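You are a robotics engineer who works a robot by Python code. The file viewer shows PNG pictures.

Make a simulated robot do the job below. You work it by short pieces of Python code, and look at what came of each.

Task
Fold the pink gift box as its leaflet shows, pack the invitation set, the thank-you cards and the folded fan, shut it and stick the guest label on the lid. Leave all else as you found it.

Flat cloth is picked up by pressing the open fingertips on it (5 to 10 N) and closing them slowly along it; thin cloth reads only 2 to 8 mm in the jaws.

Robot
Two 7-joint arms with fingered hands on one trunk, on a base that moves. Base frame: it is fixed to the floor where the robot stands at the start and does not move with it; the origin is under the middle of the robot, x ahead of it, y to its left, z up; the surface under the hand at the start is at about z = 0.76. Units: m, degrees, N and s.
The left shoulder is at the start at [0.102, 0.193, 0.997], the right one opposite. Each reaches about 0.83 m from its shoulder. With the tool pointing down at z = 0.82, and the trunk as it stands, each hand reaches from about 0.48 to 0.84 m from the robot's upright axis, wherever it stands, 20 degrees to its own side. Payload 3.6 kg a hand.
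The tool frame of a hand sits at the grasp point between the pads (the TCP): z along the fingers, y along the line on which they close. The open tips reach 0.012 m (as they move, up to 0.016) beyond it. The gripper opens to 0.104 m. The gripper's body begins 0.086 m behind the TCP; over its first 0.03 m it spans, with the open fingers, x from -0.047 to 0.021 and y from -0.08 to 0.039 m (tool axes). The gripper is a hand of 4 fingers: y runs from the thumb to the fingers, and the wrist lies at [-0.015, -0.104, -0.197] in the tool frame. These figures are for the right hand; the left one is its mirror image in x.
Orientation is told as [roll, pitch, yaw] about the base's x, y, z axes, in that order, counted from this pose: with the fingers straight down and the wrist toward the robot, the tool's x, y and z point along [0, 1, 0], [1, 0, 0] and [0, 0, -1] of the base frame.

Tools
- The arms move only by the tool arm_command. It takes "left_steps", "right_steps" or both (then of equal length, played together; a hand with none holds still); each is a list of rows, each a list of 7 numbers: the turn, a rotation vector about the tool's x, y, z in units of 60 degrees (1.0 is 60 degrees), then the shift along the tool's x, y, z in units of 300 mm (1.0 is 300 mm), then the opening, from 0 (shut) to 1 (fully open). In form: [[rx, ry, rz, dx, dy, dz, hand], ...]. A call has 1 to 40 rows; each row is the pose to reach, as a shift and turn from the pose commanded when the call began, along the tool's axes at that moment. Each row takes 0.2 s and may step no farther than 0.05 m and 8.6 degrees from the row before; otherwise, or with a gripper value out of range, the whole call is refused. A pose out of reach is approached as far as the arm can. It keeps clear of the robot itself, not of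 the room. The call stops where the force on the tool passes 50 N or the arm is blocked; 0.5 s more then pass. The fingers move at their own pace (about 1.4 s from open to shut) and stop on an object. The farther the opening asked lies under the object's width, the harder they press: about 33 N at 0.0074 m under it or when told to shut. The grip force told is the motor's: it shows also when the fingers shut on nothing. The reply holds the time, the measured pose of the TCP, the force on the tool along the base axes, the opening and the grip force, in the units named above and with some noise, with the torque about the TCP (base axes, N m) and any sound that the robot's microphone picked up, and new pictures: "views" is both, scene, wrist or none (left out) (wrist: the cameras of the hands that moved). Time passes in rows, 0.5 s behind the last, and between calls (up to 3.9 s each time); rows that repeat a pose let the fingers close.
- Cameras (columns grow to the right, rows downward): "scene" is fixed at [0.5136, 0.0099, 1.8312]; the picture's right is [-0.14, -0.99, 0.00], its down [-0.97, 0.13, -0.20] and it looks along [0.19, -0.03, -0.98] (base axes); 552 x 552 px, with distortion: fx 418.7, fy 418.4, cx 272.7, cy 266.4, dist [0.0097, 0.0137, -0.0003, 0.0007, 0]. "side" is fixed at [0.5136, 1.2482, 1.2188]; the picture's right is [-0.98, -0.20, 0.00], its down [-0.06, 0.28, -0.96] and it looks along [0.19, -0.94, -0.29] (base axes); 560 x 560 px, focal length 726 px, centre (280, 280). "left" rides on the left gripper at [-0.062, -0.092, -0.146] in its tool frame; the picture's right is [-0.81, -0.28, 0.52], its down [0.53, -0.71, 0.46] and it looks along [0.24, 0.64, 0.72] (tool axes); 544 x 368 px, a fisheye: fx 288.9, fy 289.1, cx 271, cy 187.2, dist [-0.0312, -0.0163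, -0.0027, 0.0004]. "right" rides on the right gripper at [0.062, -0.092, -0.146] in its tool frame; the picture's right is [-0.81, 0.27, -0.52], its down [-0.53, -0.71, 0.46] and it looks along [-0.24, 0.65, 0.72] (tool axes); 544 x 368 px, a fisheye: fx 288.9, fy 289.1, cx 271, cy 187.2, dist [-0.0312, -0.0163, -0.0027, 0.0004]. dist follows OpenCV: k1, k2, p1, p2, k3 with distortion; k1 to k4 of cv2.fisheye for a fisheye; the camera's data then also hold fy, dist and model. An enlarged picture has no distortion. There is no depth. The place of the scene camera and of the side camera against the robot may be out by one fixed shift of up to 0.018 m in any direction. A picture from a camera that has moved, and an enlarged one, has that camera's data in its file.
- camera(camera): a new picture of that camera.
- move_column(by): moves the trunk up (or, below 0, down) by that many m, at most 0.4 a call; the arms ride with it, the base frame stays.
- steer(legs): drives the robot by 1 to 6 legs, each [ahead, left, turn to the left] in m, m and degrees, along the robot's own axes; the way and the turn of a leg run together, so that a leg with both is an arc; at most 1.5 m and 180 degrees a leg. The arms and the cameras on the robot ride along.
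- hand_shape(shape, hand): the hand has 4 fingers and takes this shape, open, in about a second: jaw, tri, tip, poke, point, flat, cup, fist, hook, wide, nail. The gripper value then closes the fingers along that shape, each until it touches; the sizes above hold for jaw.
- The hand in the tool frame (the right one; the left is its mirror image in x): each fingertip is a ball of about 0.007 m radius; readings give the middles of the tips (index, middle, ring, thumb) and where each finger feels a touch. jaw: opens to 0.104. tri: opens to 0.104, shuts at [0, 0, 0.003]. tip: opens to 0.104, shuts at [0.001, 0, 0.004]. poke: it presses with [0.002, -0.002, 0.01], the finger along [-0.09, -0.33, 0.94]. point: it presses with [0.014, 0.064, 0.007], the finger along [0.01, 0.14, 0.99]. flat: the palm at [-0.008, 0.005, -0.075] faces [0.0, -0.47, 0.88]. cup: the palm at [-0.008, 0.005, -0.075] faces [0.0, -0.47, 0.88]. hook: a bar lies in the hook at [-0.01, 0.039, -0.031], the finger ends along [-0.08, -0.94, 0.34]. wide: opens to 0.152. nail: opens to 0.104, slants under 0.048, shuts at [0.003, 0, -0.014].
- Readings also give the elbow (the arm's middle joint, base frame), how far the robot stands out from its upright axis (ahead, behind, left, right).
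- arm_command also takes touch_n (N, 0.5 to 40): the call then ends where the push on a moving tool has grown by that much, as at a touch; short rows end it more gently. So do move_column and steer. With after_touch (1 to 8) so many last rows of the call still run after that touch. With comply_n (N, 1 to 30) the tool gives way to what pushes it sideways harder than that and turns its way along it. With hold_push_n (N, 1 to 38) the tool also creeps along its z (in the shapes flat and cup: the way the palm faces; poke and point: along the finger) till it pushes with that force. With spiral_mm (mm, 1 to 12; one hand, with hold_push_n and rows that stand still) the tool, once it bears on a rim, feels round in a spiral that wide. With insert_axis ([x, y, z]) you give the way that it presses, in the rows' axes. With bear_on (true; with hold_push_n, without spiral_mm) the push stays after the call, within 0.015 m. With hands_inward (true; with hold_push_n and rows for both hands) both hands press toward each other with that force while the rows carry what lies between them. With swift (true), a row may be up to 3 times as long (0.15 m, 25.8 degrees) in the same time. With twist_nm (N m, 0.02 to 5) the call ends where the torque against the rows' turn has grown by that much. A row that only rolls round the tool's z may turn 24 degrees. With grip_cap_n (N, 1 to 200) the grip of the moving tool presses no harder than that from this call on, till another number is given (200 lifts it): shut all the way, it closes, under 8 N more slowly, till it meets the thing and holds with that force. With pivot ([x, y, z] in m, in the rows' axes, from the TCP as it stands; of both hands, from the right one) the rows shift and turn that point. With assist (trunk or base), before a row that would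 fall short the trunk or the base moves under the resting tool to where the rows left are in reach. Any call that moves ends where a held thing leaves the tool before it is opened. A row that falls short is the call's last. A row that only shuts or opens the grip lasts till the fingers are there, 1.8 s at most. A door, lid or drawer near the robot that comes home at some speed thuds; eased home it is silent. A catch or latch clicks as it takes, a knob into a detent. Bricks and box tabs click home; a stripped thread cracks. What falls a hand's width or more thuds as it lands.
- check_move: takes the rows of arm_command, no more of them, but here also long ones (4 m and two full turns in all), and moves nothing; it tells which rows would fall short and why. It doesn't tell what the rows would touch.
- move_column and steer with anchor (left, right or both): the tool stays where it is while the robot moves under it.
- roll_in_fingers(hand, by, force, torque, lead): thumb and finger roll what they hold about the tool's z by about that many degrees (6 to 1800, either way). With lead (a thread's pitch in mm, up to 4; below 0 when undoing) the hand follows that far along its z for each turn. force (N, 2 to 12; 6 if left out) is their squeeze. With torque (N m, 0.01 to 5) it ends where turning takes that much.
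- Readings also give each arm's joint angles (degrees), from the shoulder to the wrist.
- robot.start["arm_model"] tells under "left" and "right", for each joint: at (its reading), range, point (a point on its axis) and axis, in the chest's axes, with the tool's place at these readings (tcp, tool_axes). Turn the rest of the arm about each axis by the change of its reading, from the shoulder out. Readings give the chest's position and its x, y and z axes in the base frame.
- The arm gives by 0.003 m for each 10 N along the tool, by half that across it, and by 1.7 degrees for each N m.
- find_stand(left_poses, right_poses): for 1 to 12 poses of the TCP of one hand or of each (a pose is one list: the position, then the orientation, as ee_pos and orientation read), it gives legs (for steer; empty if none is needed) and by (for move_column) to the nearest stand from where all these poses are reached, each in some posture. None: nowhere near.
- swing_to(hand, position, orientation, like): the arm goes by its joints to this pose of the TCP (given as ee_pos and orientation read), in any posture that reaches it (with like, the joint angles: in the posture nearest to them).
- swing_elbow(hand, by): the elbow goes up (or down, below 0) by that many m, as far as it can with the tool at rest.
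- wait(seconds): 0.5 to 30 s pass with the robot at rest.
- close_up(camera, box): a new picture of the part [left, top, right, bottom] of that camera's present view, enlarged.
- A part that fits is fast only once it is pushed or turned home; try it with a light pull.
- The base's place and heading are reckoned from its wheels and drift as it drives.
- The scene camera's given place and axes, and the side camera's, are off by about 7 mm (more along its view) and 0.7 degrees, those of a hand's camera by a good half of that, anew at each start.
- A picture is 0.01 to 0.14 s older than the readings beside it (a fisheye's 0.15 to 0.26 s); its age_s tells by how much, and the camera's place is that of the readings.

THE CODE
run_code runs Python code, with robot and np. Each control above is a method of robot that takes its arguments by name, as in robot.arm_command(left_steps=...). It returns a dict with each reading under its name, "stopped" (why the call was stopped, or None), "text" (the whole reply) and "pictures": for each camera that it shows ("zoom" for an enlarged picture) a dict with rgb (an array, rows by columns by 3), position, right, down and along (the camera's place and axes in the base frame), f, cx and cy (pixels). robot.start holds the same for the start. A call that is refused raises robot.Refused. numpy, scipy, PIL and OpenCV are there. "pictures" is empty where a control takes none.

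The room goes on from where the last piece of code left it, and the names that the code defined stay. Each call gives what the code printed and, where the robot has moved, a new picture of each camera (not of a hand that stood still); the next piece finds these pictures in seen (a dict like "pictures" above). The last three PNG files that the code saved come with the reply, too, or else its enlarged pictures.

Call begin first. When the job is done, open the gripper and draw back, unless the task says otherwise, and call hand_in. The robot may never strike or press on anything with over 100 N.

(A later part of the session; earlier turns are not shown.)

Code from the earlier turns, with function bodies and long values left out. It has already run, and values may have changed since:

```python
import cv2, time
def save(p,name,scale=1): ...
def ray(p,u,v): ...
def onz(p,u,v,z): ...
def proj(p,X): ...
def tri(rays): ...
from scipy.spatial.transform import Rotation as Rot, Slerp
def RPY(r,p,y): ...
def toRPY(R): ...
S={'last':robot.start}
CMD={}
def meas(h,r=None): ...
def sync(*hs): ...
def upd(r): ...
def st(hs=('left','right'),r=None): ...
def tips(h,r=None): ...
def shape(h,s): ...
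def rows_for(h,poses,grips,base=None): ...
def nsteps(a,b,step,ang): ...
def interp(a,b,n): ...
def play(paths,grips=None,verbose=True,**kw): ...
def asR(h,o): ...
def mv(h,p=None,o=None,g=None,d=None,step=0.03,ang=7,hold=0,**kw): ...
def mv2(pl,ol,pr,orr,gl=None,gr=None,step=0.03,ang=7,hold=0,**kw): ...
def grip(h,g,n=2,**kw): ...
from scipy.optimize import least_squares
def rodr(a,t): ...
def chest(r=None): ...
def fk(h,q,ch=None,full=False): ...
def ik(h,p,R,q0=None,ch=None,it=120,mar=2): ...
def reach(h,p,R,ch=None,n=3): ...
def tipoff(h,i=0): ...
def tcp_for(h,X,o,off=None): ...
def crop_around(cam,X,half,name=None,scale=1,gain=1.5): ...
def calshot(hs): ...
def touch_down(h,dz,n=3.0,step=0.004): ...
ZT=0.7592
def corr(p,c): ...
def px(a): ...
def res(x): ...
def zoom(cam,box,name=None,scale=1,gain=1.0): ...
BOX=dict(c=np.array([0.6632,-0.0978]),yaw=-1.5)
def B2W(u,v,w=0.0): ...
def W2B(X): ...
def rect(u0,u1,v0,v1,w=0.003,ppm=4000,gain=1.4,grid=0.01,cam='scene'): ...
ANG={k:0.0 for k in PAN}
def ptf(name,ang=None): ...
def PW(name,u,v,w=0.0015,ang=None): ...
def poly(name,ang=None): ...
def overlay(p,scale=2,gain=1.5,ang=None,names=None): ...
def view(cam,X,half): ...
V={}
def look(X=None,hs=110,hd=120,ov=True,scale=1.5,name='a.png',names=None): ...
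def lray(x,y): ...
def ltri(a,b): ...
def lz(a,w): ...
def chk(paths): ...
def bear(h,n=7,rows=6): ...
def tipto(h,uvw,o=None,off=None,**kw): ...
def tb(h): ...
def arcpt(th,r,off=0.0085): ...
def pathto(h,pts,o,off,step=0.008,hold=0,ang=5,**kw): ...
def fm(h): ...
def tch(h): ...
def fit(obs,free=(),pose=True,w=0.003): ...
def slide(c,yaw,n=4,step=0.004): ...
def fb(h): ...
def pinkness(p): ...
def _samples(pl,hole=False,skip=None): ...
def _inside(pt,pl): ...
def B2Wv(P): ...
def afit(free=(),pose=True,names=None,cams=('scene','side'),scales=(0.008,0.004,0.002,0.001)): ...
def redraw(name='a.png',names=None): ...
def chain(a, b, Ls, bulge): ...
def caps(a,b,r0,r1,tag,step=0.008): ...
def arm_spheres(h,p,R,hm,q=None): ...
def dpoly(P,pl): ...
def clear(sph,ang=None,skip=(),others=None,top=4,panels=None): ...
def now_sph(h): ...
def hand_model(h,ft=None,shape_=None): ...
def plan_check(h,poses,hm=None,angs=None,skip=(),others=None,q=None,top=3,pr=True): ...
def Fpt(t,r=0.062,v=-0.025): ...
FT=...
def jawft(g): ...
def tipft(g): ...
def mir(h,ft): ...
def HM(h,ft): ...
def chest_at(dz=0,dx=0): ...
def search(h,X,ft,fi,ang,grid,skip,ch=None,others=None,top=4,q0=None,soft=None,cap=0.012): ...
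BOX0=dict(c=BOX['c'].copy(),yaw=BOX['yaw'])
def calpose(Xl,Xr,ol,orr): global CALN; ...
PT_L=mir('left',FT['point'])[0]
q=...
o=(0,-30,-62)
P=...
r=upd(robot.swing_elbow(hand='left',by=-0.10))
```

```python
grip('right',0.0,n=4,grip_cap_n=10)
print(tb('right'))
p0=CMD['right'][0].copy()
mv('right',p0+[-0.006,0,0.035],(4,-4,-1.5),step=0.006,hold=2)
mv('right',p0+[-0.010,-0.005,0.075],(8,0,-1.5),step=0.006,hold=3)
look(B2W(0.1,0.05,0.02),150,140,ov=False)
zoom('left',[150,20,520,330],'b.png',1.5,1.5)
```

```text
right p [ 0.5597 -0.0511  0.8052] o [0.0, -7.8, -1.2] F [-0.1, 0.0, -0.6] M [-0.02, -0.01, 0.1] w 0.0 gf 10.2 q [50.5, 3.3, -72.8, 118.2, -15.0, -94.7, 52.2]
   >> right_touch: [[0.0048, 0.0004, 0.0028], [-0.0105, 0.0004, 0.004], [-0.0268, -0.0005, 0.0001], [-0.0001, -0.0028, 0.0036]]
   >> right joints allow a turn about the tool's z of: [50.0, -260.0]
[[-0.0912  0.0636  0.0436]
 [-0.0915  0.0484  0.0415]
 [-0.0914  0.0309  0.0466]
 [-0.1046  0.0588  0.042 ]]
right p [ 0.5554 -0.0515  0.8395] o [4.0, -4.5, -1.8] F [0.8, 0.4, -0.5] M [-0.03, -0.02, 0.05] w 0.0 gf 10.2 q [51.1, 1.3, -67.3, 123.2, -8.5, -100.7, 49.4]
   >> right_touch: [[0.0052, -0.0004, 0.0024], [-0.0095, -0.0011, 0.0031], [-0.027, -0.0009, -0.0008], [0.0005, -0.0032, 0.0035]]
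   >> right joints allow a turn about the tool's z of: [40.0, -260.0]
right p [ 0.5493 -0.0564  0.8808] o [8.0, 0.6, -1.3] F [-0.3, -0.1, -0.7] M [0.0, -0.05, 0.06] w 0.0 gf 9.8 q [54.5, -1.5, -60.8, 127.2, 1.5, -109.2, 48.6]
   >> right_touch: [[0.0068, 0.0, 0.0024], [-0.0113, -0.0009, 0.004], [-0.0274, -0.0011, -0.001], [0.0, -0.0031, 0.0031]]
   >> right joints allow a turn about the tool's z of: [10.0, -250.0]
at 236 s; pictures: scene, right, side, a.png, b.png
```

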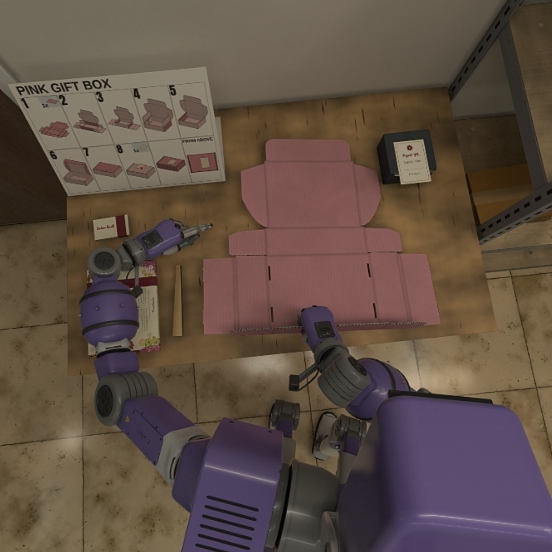

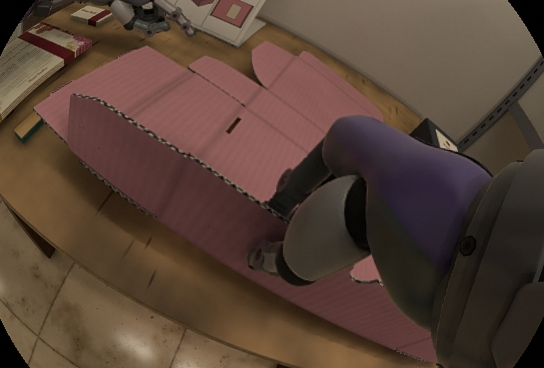

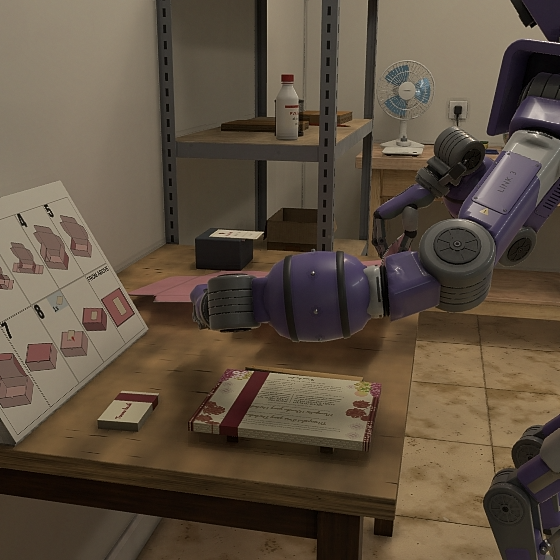

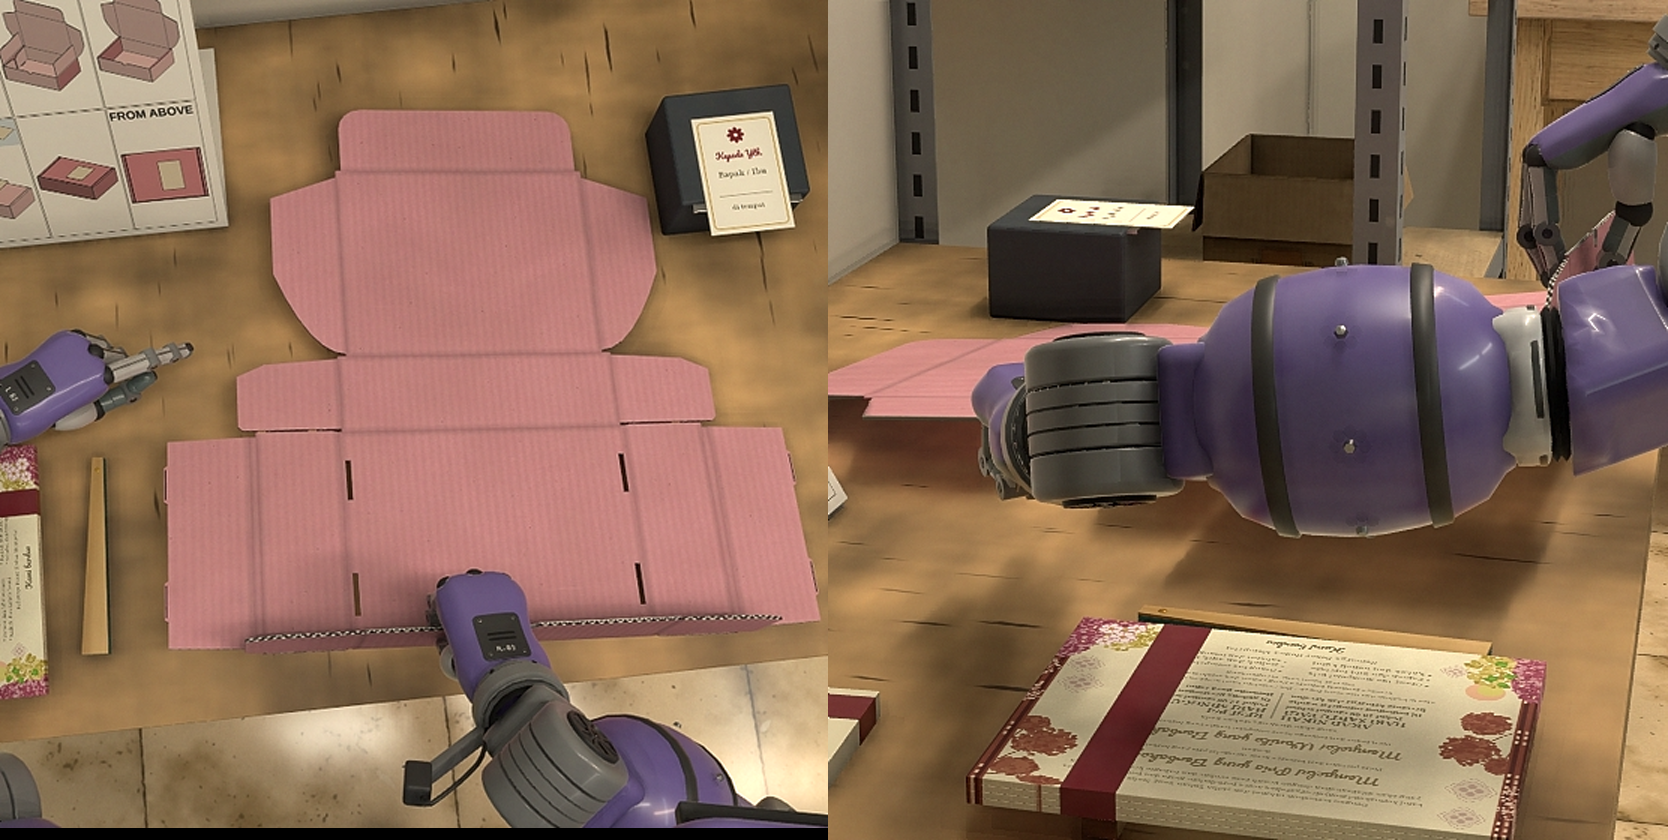

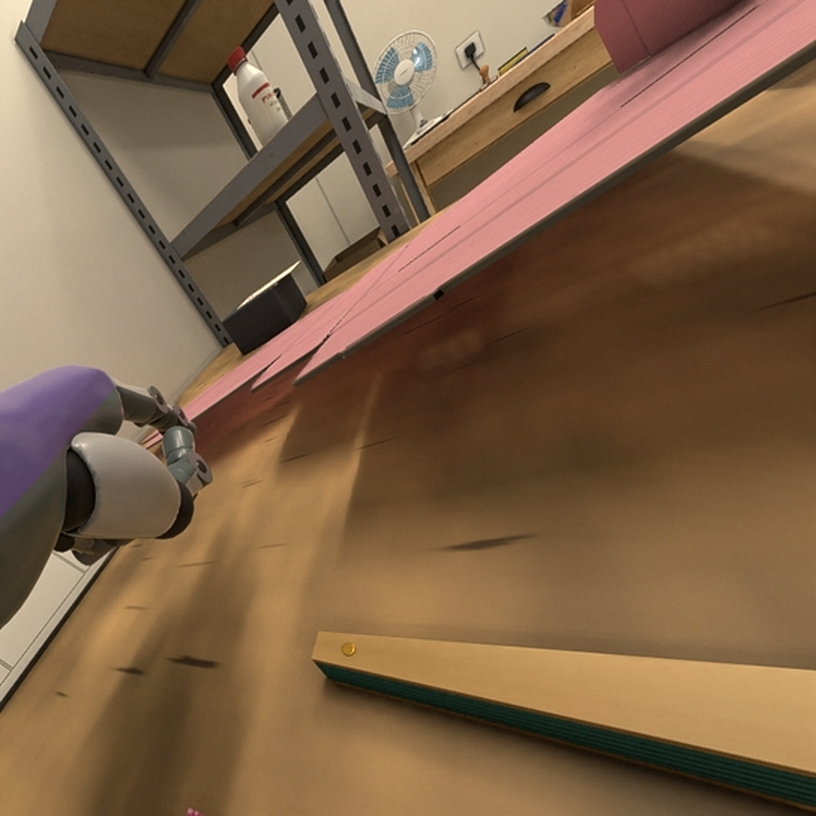

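```python
TILT={'R':np.eye(3),'t':np.zeros(3)}
def PW(name,u,v,w=0.0015,ang=None):
    R,t=ptf(name,ang); return B2W(*(TILT['R']@(R@np.array([u,v,w])+t)+TILT['t']))
def fit3(obs,free=(),extra=None,w=0.003):
    rays=[lray(*o[3]) if len(o[3])==2 and np.isscalar(o[3][0]) else o[3] for o in obs]
    x0=np.r_[Rot.from_matrix(TILT['R']).as_rotvec(),TILT['t'],[ANG[k] for k in free]]
    def f(x):
        TILT['R']=Rot.from_rotvec(x[:3]).as_matrix(); TILT['t']=x[3:6].copy()
        for k,a in zip(free,x[6:]): ANG[k]=float(a)
        out=[]
        for o,(O,d) in zip(obs,rays):
            X=PW(o[0],o[1],o[2],w)-O; out+=list((X-d*(X@d))*1000)
        return np.r_[out,(x[6:]-x0[6:])*0.1,extra() if extra else []]
    s=least_squares(f,x0,x_scale=np.r_[[0.01]*3,[0.001]*3,[1]*len(free)]); e=f(s.x)[:3*len(obs)].reshape(-1,3)
    print('tilt',np.degrees(s.x[:3]).round(1),s.x[3:6],{k:round(ANG[k],1) for k in free},np.linalg.norm(e,axis=1).round(1))
obs=[('wL',.331,.184,(271,198)),('wL',.331,.184,(864,415)),('wL',.253,.184,(273,275)),('wR',.331,-.184,(646,197)),('wR',.253,-.184,(656,268)),('lid',.3595,.12,(336,171)),('lid',.3595,-.12,(578,171)),
('iL',.091,.283,(168,442)),('iL',-.091,.283,(169,649)),('iR',.091,-.283,(783,427)),('iR',-.091,-.283,(819,623)),('eBL',.152,.221,(237,376)),('eBR',.152,-.221,(709,368)),('eFL',-.152,.221,(247,640)),('eFR',-.152,-.221,(781,618)),('base',.0515,.125,(349,480)),('base',-.0515,.125,(357,594)),('base',.0515,-.125,(624,472)),('base',-.0515,-.125,(641,583))]
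fit3(obs,['F','B','lid','oL','oR'])
for n,u,v in [('wL',.331,.184),('wL',.253,.184),('wL',.222,.15),('eBL',.152,.221),('iL',.091,.283),('iR',.091,-.283),('wR',.331,-.184),('wR',.253,-.184),('tuck',.427,-.1)]: print(n,u,v,PW(n,u,v,0))
for o in [(0,-30,-62),(0,-20,-62),(0,-20,-50),(0,-25,-75)]:
    X=PW('wL',0.228,0.150,-0.010); R=RPY(*o); print(o,X)
    plan_check('left',[(X-R@PT_L,R)],skip=[('index2','wL')])
```

```text
tilt [ 6.6  7.  -2.6] [-0.0209 -0.0046  0.055 ] {'F': 89.6, 'B': 0.0, 'lid': 2.2, 'oL': 0.5, 'oR': -0.9} [0.7 1.  1.3 0.5 2.  0.4 1.7 0.7 0.7 0.8 2.1 0.6 0.8 1.4 0.9 0.5 0.9 0.6 0.5]
wL 0.331 0.184 [0.976  0.0441 0.7998]
wL 0.253 0.184 [0.8985 0.0495 0.8065]
wL 0.222 0.15 [0.865  0.0179 0.8054]
eBL 0.152 0.221 [0.801  0.0929 0.8201]
iL 0.091 0.283 [0.7455 0.1581 0.8359]
iR 0.091 -0.283 [ 0.7012 -0.4022  0.7691]
wR 0.331 -0.184 [ 0.9475 -0.3204  0.7587]
wR 0.253 -0.184 [ 0.8699 -0.3151  0.7654]
tuck 0.427 -0.1 [ 1.0494 -0.2438  0.7598]
(0, -30, -62) [0.8702 0.0186 0.795 ]
0 ik0.0000 [ 51.  41.  -7.  56. 109. -57. -85.] [(-0.0059, 'index1', 'wL'), (0.0025, 'cam', 'iL'), (0.0207, 'thumb0', 'eBL')]
(0, -20, -62) [0.8702 0.0186 0.795 ]
0 ik0.0000 [ 53.  46. -15.  64. 100. -55. -70.] [(-0.0047, 'index1', 'wL'), (0.0158, 'thumb0', 'eBL'), (0.0222, 'cam', 'iL')]
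(0, -20, -50) [0.8702 0.0186 0.795 ]
0 ik0.0003 [ 43.  51. -16.  79.  92. -38. -49.] [(-0.005, 'thumb0', 'eBL'), (-0.0047, 'index1', 'wL'), (0.0187, 'cam', 'iL')]
(0, -25, -75) [0.8702 0.0186 0.795 ]
0 ik0.0001 [ 73.  38. -17.  29. 104. -75. -98.] [(-0.0051, 'index1', 'wL'), (0.0242, 'index2', 'lid'), (0.0283, 'index2', 'table')]
at 236 s; pictures: none, as the robot has not moved
```

```python
mv('right',None,(8,0,1.5),ang=1,hold=2,verbose=False)
look(B2W(0.1,0.05,0.02),150,140)
o=(0,-24,-70); R=RPY(*o)
X=np.array([0.868,0.030,0.783]); dirh=np.array([np.cos(np.radians(-70)),np.sin(np.radians(-70)),0])
poses=[(X-dirh*0.09+[0,0,0.02]-R@PT_L,R),(X-dirh*0.06-R@PT_L,R),(X-dirh*0.03-R@PT_L,R),(X-R@PT_L,R)]
plan_check('left',poses)
```

```text
0 ik0.0000 [ 55.  50.  -8.  45. 111. -75. -93.] [(0.0344, 'index1', 'eBL'), (0.0363, 'index2', 'table'), (0.0464, 'thumb0', 'fan')]
1 ik0.0001 [ 58.  46. -10.  41. 109. -73. -95.] [(0.0163, 'index2', 'table'), (0.034, 'index1', 'eBL'), (0.047, 'wrist', 'inv')]
2 ik0.0000 [ 60.  43. -12.  42. 107. -71. -93.] [(0.0163, 'index2', 'table'), (0.0187, 'index1', 'wL'), (0.0348, 'index1', 'eBL')]
3 ik0.0000 [ 63.  41. -14.  41. 105. -69. -91.] [(-0.0075, 'index1', 'wL'), (0.0163, 'index2', 'table'), (0.0302, 'cam', 'iL')]
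at 237 s; pictures: scene, side, a.png
```

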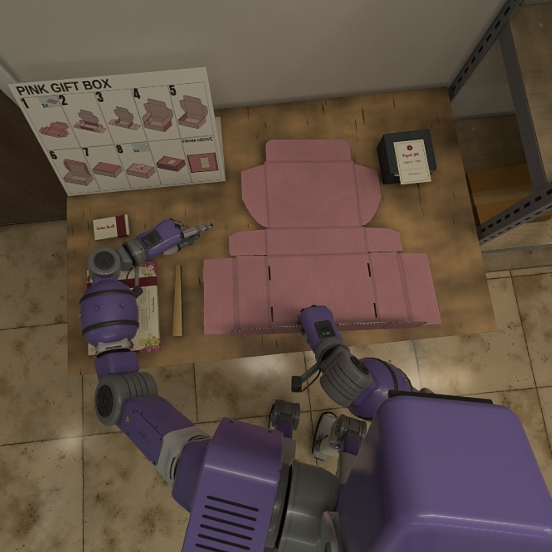

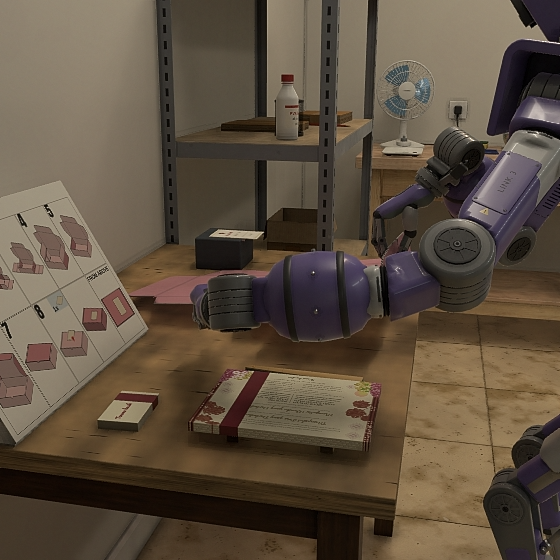

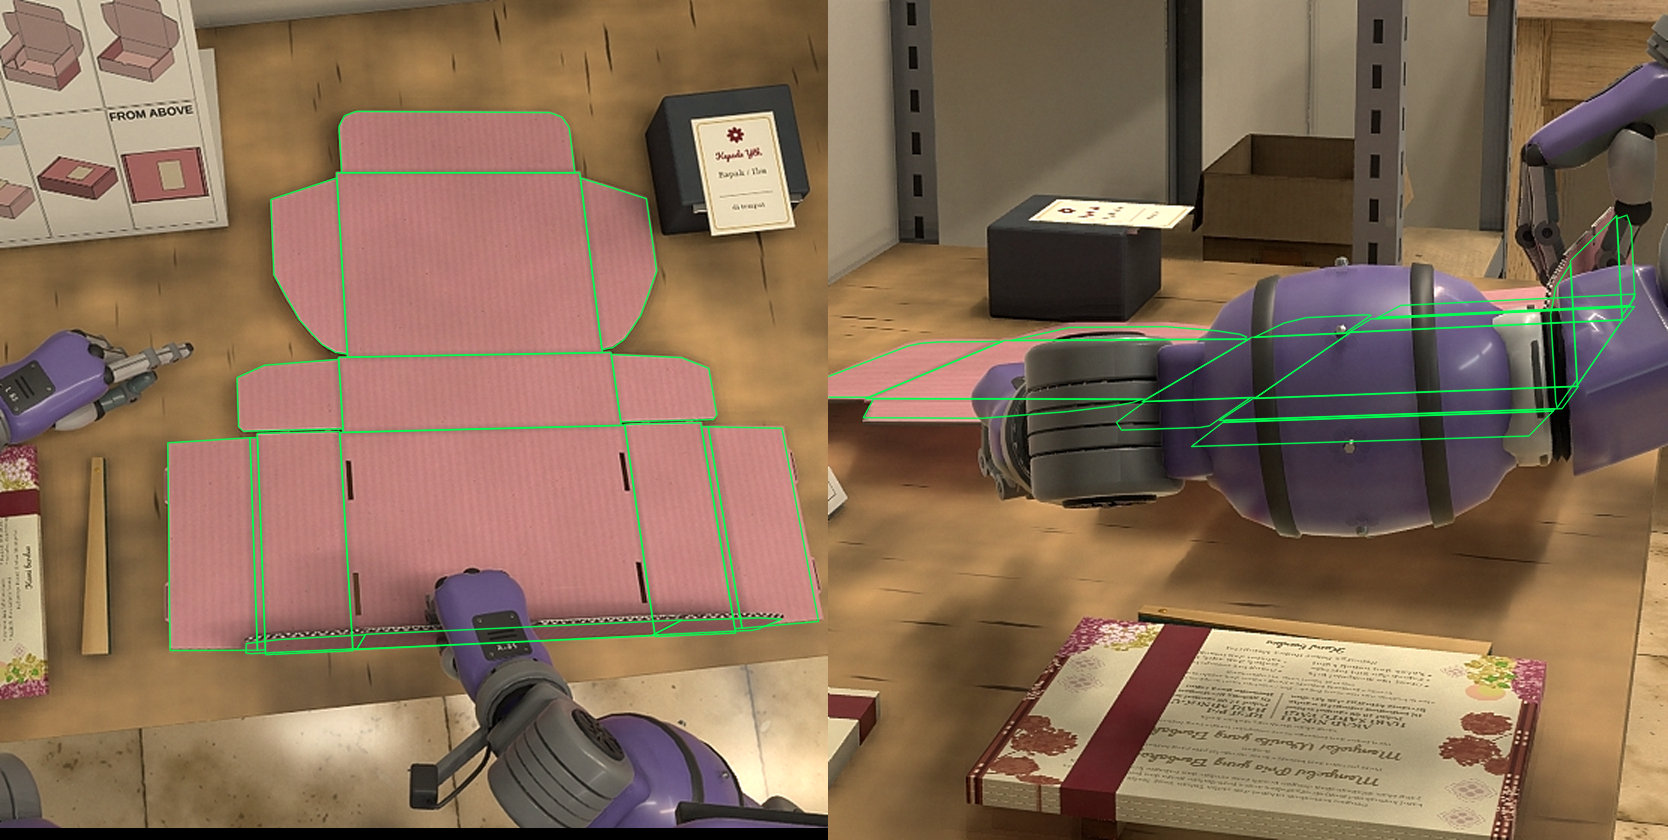

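```python
mv('left',[0.80,0.24,0.81],(0,-26,-66))
shape('left','flat'); upd(robot.wait(seconds=1.5)); print(S['last']['left_fingertips'],S['last']['left_grip_width']); print(tips('left'))
look([0.82,0.18,0.85],70,90,ov=False)
```

```text
left p [0.8016 0.2372 0.8092] o [0.1, -26.1, -66.0] F [-0.4, -0.3, -0.3] M [0.02, 0.04, 0.03] w 0.0 gf 0.1 q [40.0, 56.4, 4.8, 51.9, 117.9, -76.5, -91.9]
   >> right_touch: [[0.0071, 0.0006, 0.0026], [-0.0099, -0.0008, 0.0049], [-0.0262, -0.0019, -0.0005], [0.0009, -0.0034, 0.0045]]
   >> left joints allow a turn about the tool's z of: [20.0, -60.0]
[[-0.0118, 0.0954, -0.0252], [0.0114, 0.1061, -0.0186], [0.0321, 0.0978, -0.0241], [-0.039, 0.0568, -0.047]] 0.096
[[0.82   0.1653 0.8721]
 [0.8463 0.1633 0.8708]
 [0.8612 0.1808 0.8721]
 [0.7771 0.1946 0.8747]]
at 240 s; pictures: scene, left, side, a.png
```

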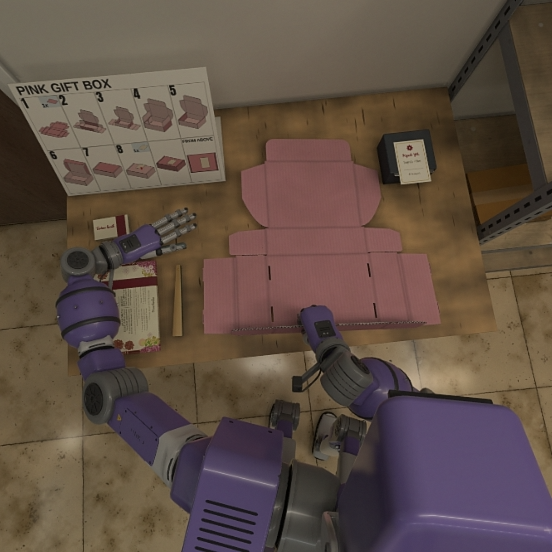

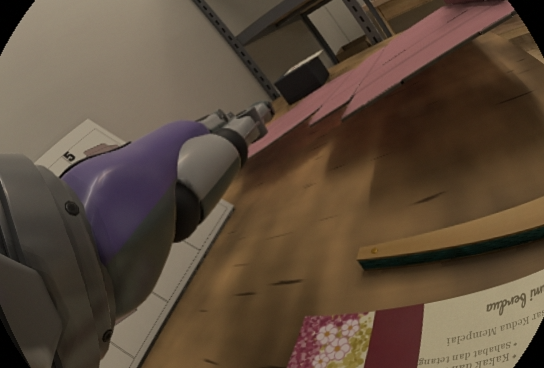

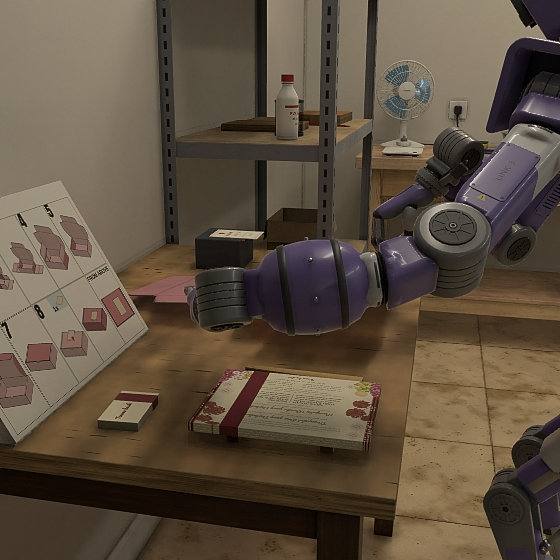

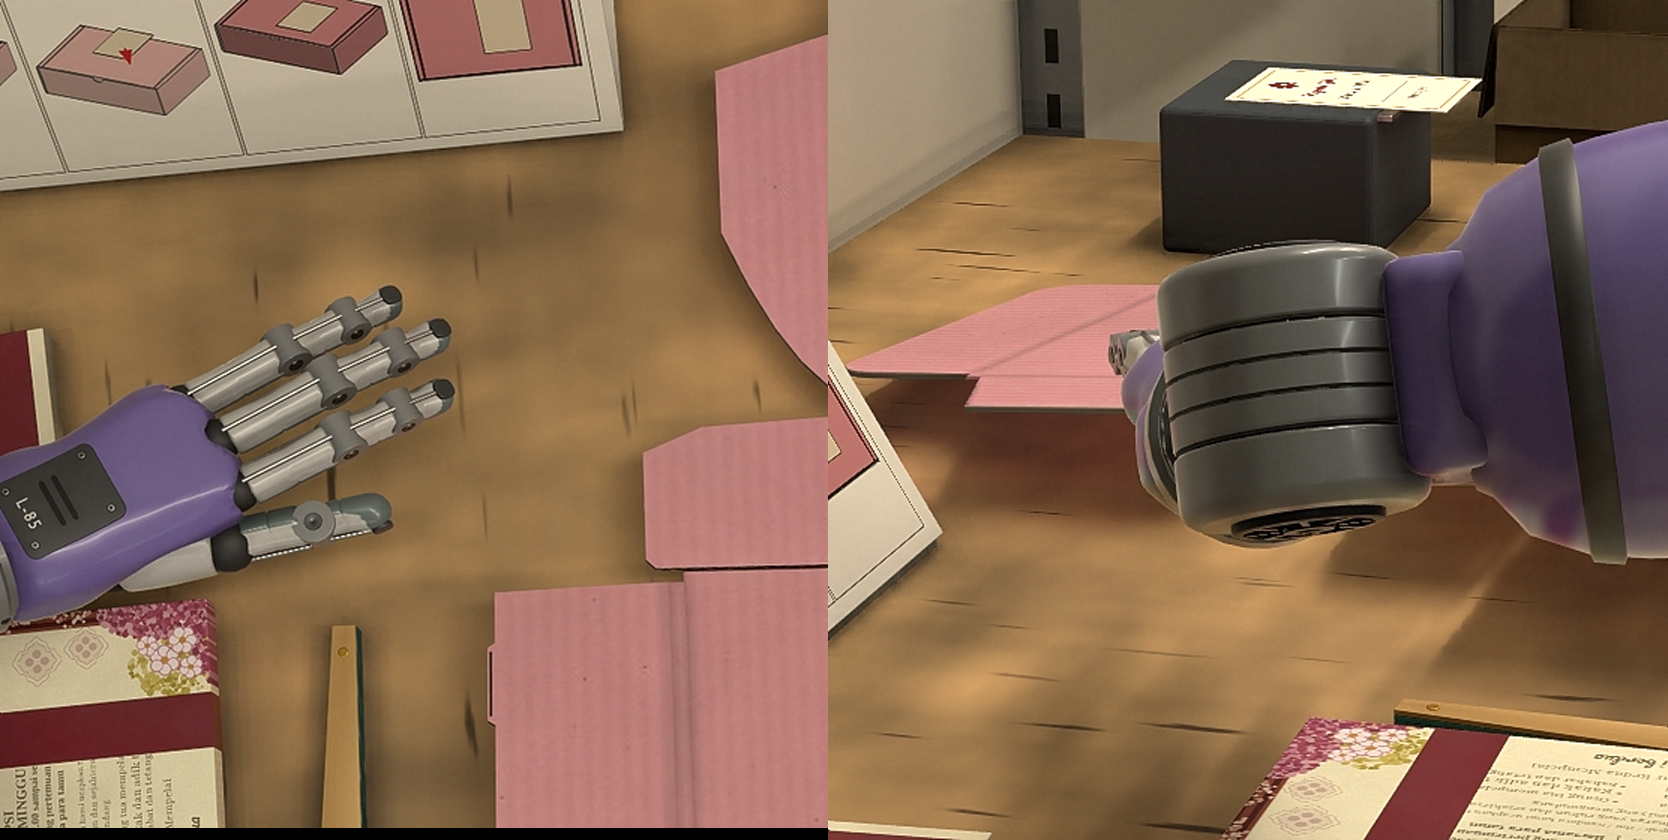

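```python
FT['flat']=mir('left',np.array(S['last']['left_fingertips']))
TF_L=mir('left',FT['flat'])[3]
def flatR(yaw,pitch,roll):
    R=RPY(0,pitch,yaw); ax=np.array([np.cos(np.radians(yaw)),np.sin(np.radians(yaw)),0]); return rodr(ax,np.radians(roll))@R
hmf=hand_model('left')
R=flatR(-68,-20,0); X=PW('wL',0.222,0.135,-0.017); print(X)
dirh=np.array([np.cos(np.radians(-68)),np.sin(np.radians(-68)),0])
poses=[(X-dirh*d+[0,0,dz]-R@TF_L,R) for d,dz in ((0.15,0.02),(0.11,0.003),(0.07,0),(0.03,0),(0,0))]
w,q=plan_check('left',poses,hmf,top=4)
TS=dict(TILT); TILT['R']=np.eye(3);TILT['t']=np.zeros(3); BS=dict(c=BOX['c'].copy(),yaw=BOX['yaw']); BOX['c']=np.array([0.640,-0.118]);BOX['yaw']=-4
for th,o in [(15,(-68,-20,5)),(30,(-72,-22,18)),(50,(-76,-24,30)),(70,(-82,-24,35)),(90,(-88,-24,35)),(110,(-90,-22,35)),(130,(-90,-20,30))]:
    ang=dict(ANG,B=th,wL=3,lid=3,oL=0,oR=0); X=PW('wL',0.222,0.135,-0.008,ang); R=flatR(*o)
    w,q=plan_check('left',[(X-R@TF_L,R)],hmf,[ang],[('thumb2','wL'),('thumb2','lid')],q=q,top=4)
TILT.update(TS); BOX.update(BS)
```

```text
[0.8625 0.005  0.7869]
0 ik0.0002 [ 57.  48.  -8.  38. 107. -74. -97.] [(0.0309, 'middle2', 'table'), (0.0322, 'palm', 'inv'), (0.0351, 'thumb0', 'fan'), (0.0444, 'index1', 'eBL')]
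1 ik0.0002 [ 62.  43. -11.  33. 105. -72. -98.] [(0.0139, 'middle2', 'table'), (0.0279, 'cam', 'inv'), (0.03, 'middle2', 'wL'), (0.0317, 'thumb2', 'eBL')]
2 ik0.0001 [ 66.  40. -13.  31. 102. -69. -97.] [(0.0048, 'index1', 'wL'), (0.0109, 'middle2', 'table'), (0.0314, 'thumb2', 'eBL'), (0.0358, 'cam', 'fan')]
3 ik0.0002 [ 70.  36. -16.  28. 100. -67. -96.] [(-0.0101, 'index1', 'wL'), (0.0109, 'middle2', 'table'), (0.0138, 'cam', 'iL'), (0.0154, 'index1', 'lid')]
4 ik0.0003 [ 75.  33. -17.  23.  99. -65. -97.] [(-0.0103, 'middle0', 'wL'), (-0.0057, 'index1', 'lid'), (-0.0011, 'cam', 'iL'), (0.0109, 'middle2', 'table')]
0 ik0.0000 [ 72.  33. -17.  29.  98. -61. -98.] [(-0.0097, 'ring0', 'wL'), (-0.0045, 'index1', 'lid'), (0.0158, 'middle2', 'table'), (0.0394, 'thumb0', 'eBL')]
0 ik0.0000 [ 62.  38. -14.  51.  99. -57. -98.] [(-0.01, 'ring0', 'wL'), (-0.0043, 'index1', 'lid'), (0.0447, 'thumb2', 'B'), (0.0462, 'thumb0', 'eBL')]
0 ik0.0000 [  53.   43.  -10.   68.  100.  -53. -101.] [(-0.0143, 'palm', 'wL'), (-0.004, 'index1', 'lid'), (0.0447, 'thumb2', 'B'), (0.0466, 'thumb2', 'eBL')]
0 ik0.0000 [  47.   47.   -7.   79.  103.  -54. -103.] [(-0.0089, 'palm', 'wL'), (0.0018, 'index0', 'lid'), (0.0447, 'thumb2', 'B'), (0.0466, 'thumb2', 'eBL')]
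0 ik0.0000 [  41.   50.   -4.   86.  106.  -57. -104.] [(0.006, 'thumb1', 'wL'), (0.0129, 'index0', 'lid'), (0.0447, 'thumb2', 'B'), (0.0466, 'thumb2', 'eBL')]
0 ik0.0001 [  30.   53.    1.   96.  106.  -53. -101.] [(0.0083, 'thumb1', 'wL'), (0.0243, 'index0', 'lid'), (0.0447, 'thumb2', 'B'), (0.0466, 'thumb2', 'eBL')]
0 ik0.0000 [ 20.  55.   3. 103. 105. -50. -96.] [(0.0094, 'thumb1', 'wL'), (0.0272, 'index2', 'lid'), (0.0428, 'index2', 'B'), (0.0466, 'thumb2', 'eBL')]
at 240 s; pictures: none, as the robot has not moved
```

```python
yw=-72; R=flatR(yw,-22,0); dirh=np.array([np.cos(np.radians(yw)),np.sin(np.radians(yw)),0])
X=PW('wL',0.218,0.155,-0.02); X[2]=ZT+0.024; print(X)
poses=[(X-dirh*d+[0,0,dz]-R@TF_L,R) for d,dz in ((0.14,0.02),(0.11,0.002),(0.07,0),(0.03,0),(0,0))]
w,q=plan_check('left',poses,hmf,top=4)
chk({'left':poses})
mv('left',*poses[0],step=0.012,ang=3)
mv('left',*poses[1],step=0.008,verbose=False); print(tips('left'))
mv('left',*poses[2],step=0.008,touch_n=3); print(tips('left'))
zoom('left',[150,20,520,330],'b.png',1.5,1.5)
```

```text
[0.8599 0.0255 0.7832]
0 ik0.0230 [  63.   48.  -11.   30.  109.  -80. -103.] [(0.0291, 'middle2', 'table'), (0.0298, 'cam', 'inv'), (0.0436, 'thumb0', 'fan'), (0.0487, 'wrist', 'cards')]
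1 ik0.0338 [  73.   42.  -15.   13.  105.  -78. -112.] [(0.0111, 'middle2', 'table'), (0.0118, 'cam', 'inv'), (0.0412, 'cam', 'fan'), (0.0428, 'wrist', 'cards')]
2 ik0.0247 [ 63.  42. -16.  34. 108. -72. -99.] [(0.0091, 'middle2', 'table'), (0.0194, 'index1', 'wL'), (0.0217, 'cam', 'inv'), (0.0258, 'cam', 'fan')]
3 ik0.0316 [  80.   34.  -21.    9.  106.  -75. -110.] [(-0.0047, 'index1', 'wL'), (0.0091, 'middle2', 'table'), (0.026, 'cam', 'fan'), (0.031, 'middle2', 'lid')]
4 ik0.1349 [  87.   30.  -23.    8.  104.  -73. -115.] [(-0.0099, 'index0', 'wL'), (0.0072, 'index1', 'lid'), (0.0091, 'middle2', 'table'), (0.0263, 'cam', 'iL')]
left hand would fall short: row 1, 2, 3, 4, 5 (row 1: the arm is stretched; short by 0.026 m and 2.0 degrees; the last pose is in reach with the trunk moved by -0.15 m; with assist the robot looks for a place from which the rows are in reach)
left fingertips at the last pose, as now bent (base frame): [[0.898, -0.005, 0.776], [0.924, -0.009, 0.774], [0.942, 0.006, 0.775], [0.858, 0.028, 0.782]]
  [left off by 0.0268 m 2.0 deg]
left p [0.8299 0.2149 0.7591] o [-0.5, -23.1, -70.2] F [0.2, -0.7, 0.8] M [0.0, 0.0, 0.01] w 0.096 gf 0.0 q [75.4, 46.4, -7.6, 9.1, 98.7, -86.4, -112.4]
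   >> left hand out of reach, approached as far as the arm can: row 6 (row 6: the arm is stretched; short by 0.005 m and 0.0 degrees)
   >> right_touch: [[0.0072, 0.0008, 0.0023], [-0.009, -0.0008, 0.0035], [-0.0263, -0.0037, -0.0005], [-0.0013, -0.0033, 0.0042]]
   >> left joints allow a turn about the tool's z of: [0.0, 0.0]
[[0.8447 0.1314 0.8169]
 [0.8706 0.1273 0.8148]
 [0.887  0.1434 0.8165]
 [0.8045 0.1641 0.8221]]
  [left off by 0.0740 m 1.6 deg]
left p [0.8344 0.1972 0.7499] o [-0.4, -22.9, -70.6] F [0.1, -0.8, -0.3] M [0.01, -0.01, 0.0] w 0.096 gf 0.0 q [74.8, 44.5, -6.9, 10.6, 97.7, -84.5, -111.7]
   >> left hand out of reach, approached as far as the arm can: row 3 (row 3: the arm is stretched; short by 0.009 m and 0.0 degrees)
   >> right_touch: [[0.0078, 0.001, 0.0025], [-0.0104, -0.0009, 0.0038], [-0.027, -0.0023, -0.0016], [-0.0013, -0.0028, 0.004]]
   >> left joints allow a turn about the tool's z of: [0.0, 0.0]
[[0.8494 0.1197 0.8103]
 [0.8753 0.1156 0.8082]
 [0.8917 0.1317 0.8099]
 [0.8092 0.1524 0.8155]]
at 244 s; pictures: scene, left, side, b.png
```

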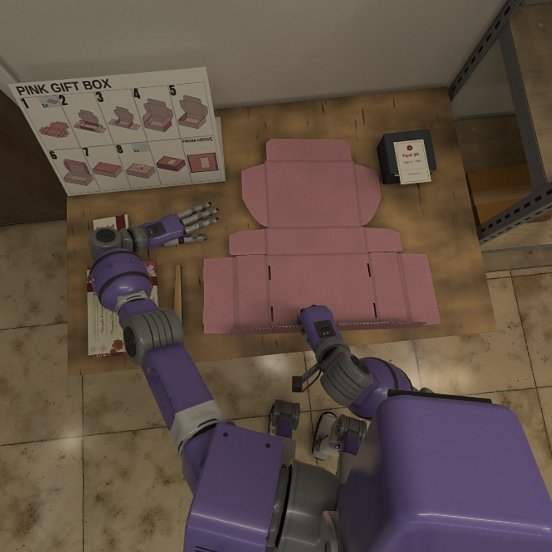

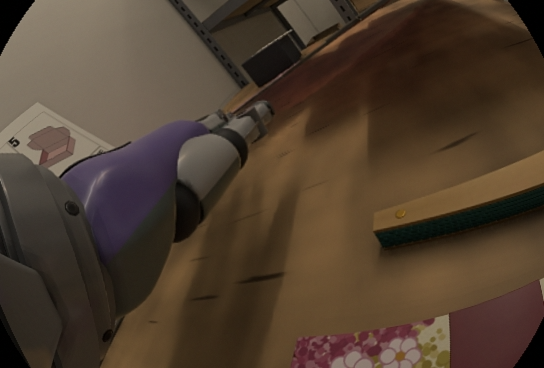

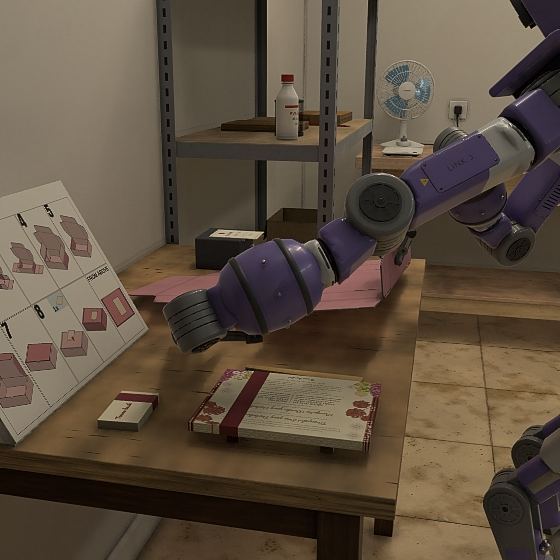

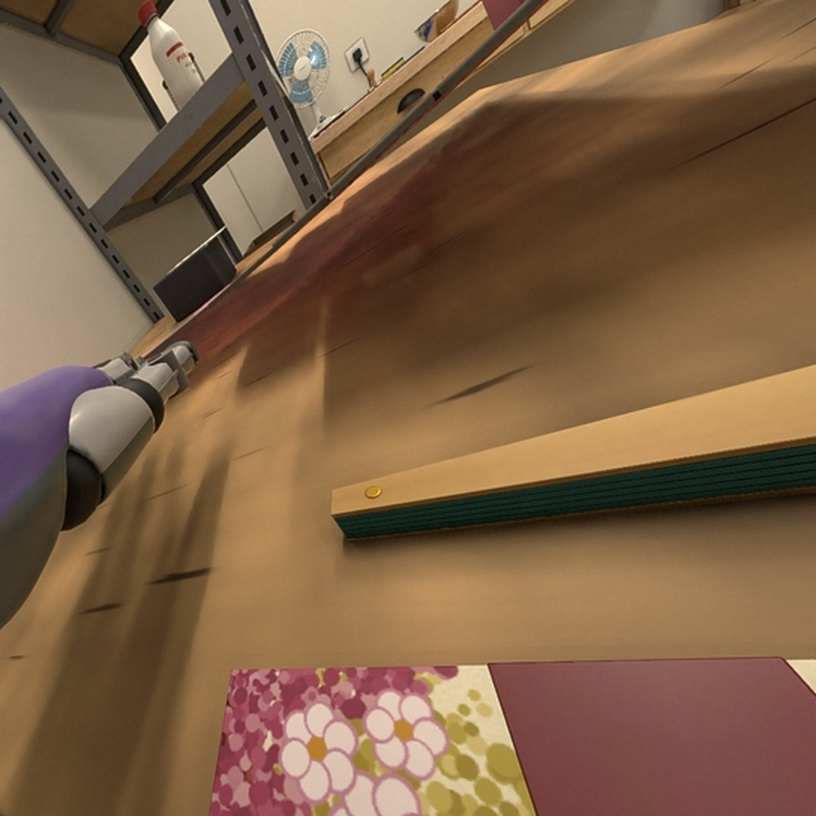

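```python
mv('left',d=[-0.03,0,0.012],verbose=False)
r=upd(robot.steer(legs=[[0.015,0.03,-13]],anchor='both')); sync(); st(); print(r['robot x, y, heading'],r['chest position'])
w,q=plan_check('left',poses,hmf,top=4)
chk({'left':poses})
```

```text
left p [0.8051 0.1982 0.7627] o [0.0, -22.6, -70.7] F [0.6, 0.8, -0.5] M [-0.02, 0.02, 0.0] w 0.096 gf 0.1 q [9.4, 50.7, 30.8, 64.8, 115.4, -72.9, -92.1]
right p [ 0.5511 -0.0575  0.8815] o [8.1, -0.2, 1.1] F [-0.1, 0.0, -1.1] M [-0.02, 0.0, 0.06] w 0.0 gf 10.1 q [55.3, -4.2, -66.9, 126.5, 6.8, -105.3, 43.7]
   >> right_touch: [[0.007, 0.0009, 0.0028], [-0.0094, -0.0006, 0.0037], [-0.0274, -0.0031, -0.0011], [-0.0002, -0.0028, 0.0045]]
[0.2128, -0.033, -34.0] [0.2564, -0.065, 1.1662]
0 ik0.0000 [  30.   54.   17.   41.  114.  -79. -102.] [(0.0291, 'middle2', 'table'), (0.0298, 'cam', 'inv'), (0.0436, 'thumb0', 'fan'), (0.0487, 'wrist', 'cards')]
1 ik0.0001 [  35.   51.   13.   40.  111.  -76. -103.] [(0.0111, 'middle2', 'table'), (0.0118, 'cam', 'inv'), (0.0412, 'cam', 'fan'), (0.0428, 'wrist', 'cards')]
2 ik0.0001 [ 38.  49.  10.  44. 109. -72. -99.] [(0.0091, 'middle2', 'table'), (0.0194, 'index1', 'wL'), (0.0217, 'cam', 'inv'), (0.0258, 'cam', 'fan')]
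3 ik0.0001 [ 41.  47.   7.  46. 107. -69. -95.] [(-0.0047, 'index1', 'wL'), (0.0091, 'middle2', 'table'), (0.026, 'cam', 'fan'), (0.031, 'middle2', 'lid')]
4 ik0.0000 [ 44.  45.   4.  46. 105. -67. -93.] [(-0.0099, 'index0', 'wL'), (0.0072, 'index1', 'lid'), (0.0091, 'middle2', 'table'), (0.0263, 'cam', 'iL')]
every row is in reach
left fingertips at the last pose, as now bent (base frame): [[0.899, -0.008, 0.777], [0.925, -0.012, 0.776], [0.943, 0.004, 0.777], [0.858, 0.025, 0.783]]
at 247 s; pictures: scene, left, side
```

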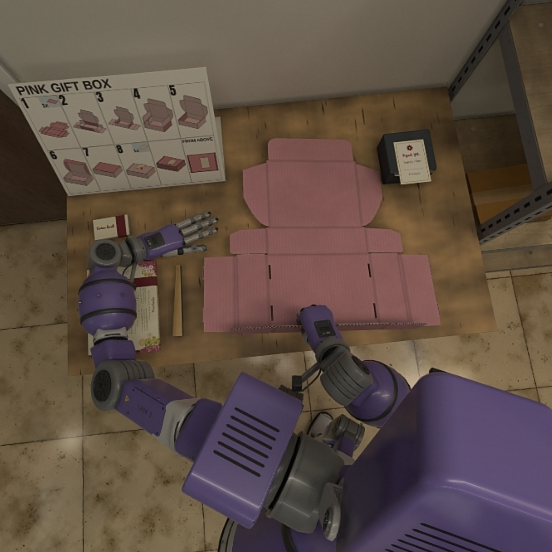

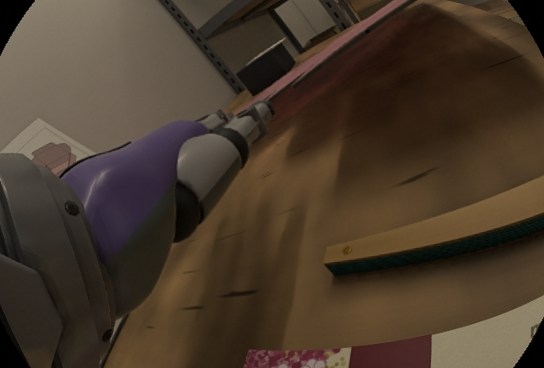

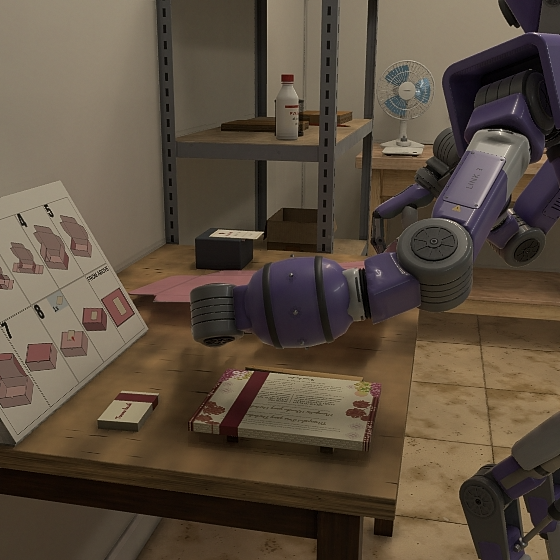

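```python
mv('right',d=[0,0.018,0.004],step=0.004,verbose=False)
pre=(poses[1][0]+[0,0.02,0.004],poses[1][1])
mv('left',*pre,step=0.008,ang=3,hold=2); print(tips('left'))
def mark(name='a.png',names=None):
    sc=V['scale']; ims=[]
    for c in ('scene','side'):
        im=overlay(V[c],sc,names=names)
        for h in ('left','right'):
            for X in tips(h):
                u,v=(proj(V[c],X)+.5)*sc-.5; cv2.circle(im,(int(round(u)),int(round(v))),int(round(0.007*V[c]['f']*sc/((X-V[c]['position'])@V[c]['along']))),(255,255,0),1,cv2.LINE_AA)
        ims.append(im)
    H=max(i.shape[0] for i in ims); save(np.hstack([cv2.copyMakeBorder(i,0,H-i.shape[0],0,0,0) for i in ims]),name)
look(B2W(0.1,0.05,0.02),150,140); mark()
```

```text
left p [0.8498 0.1966 0.725 ] o [0.0, -22.3, -71.8] F [-0.2, -0.9, 0.1] M [0.0, -0.02, -0.01] w 0.096 gf 0.1 q [37.1, 52.0, 14.7, 34.7, 110.1, -79.9, -105.2]
   >> right_touch: [[0.0069, 0.0026, 0.0035], [-0.0103, -0.0007, 0.0033], -, [-0.0015, -0.0027, 0.0027]]
   >> left joints allow a turn about the tool's z of: [0.0, -50.0]
[[0.8632 0.1181 0.7845]
 [0.8891 0.1136 0.7825]
 [0.9057 0.1294 0.7844]
 [0.8211 0.1517 0.7895]]
at 251 s; pictures: scene, right, left, side, a.png
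```

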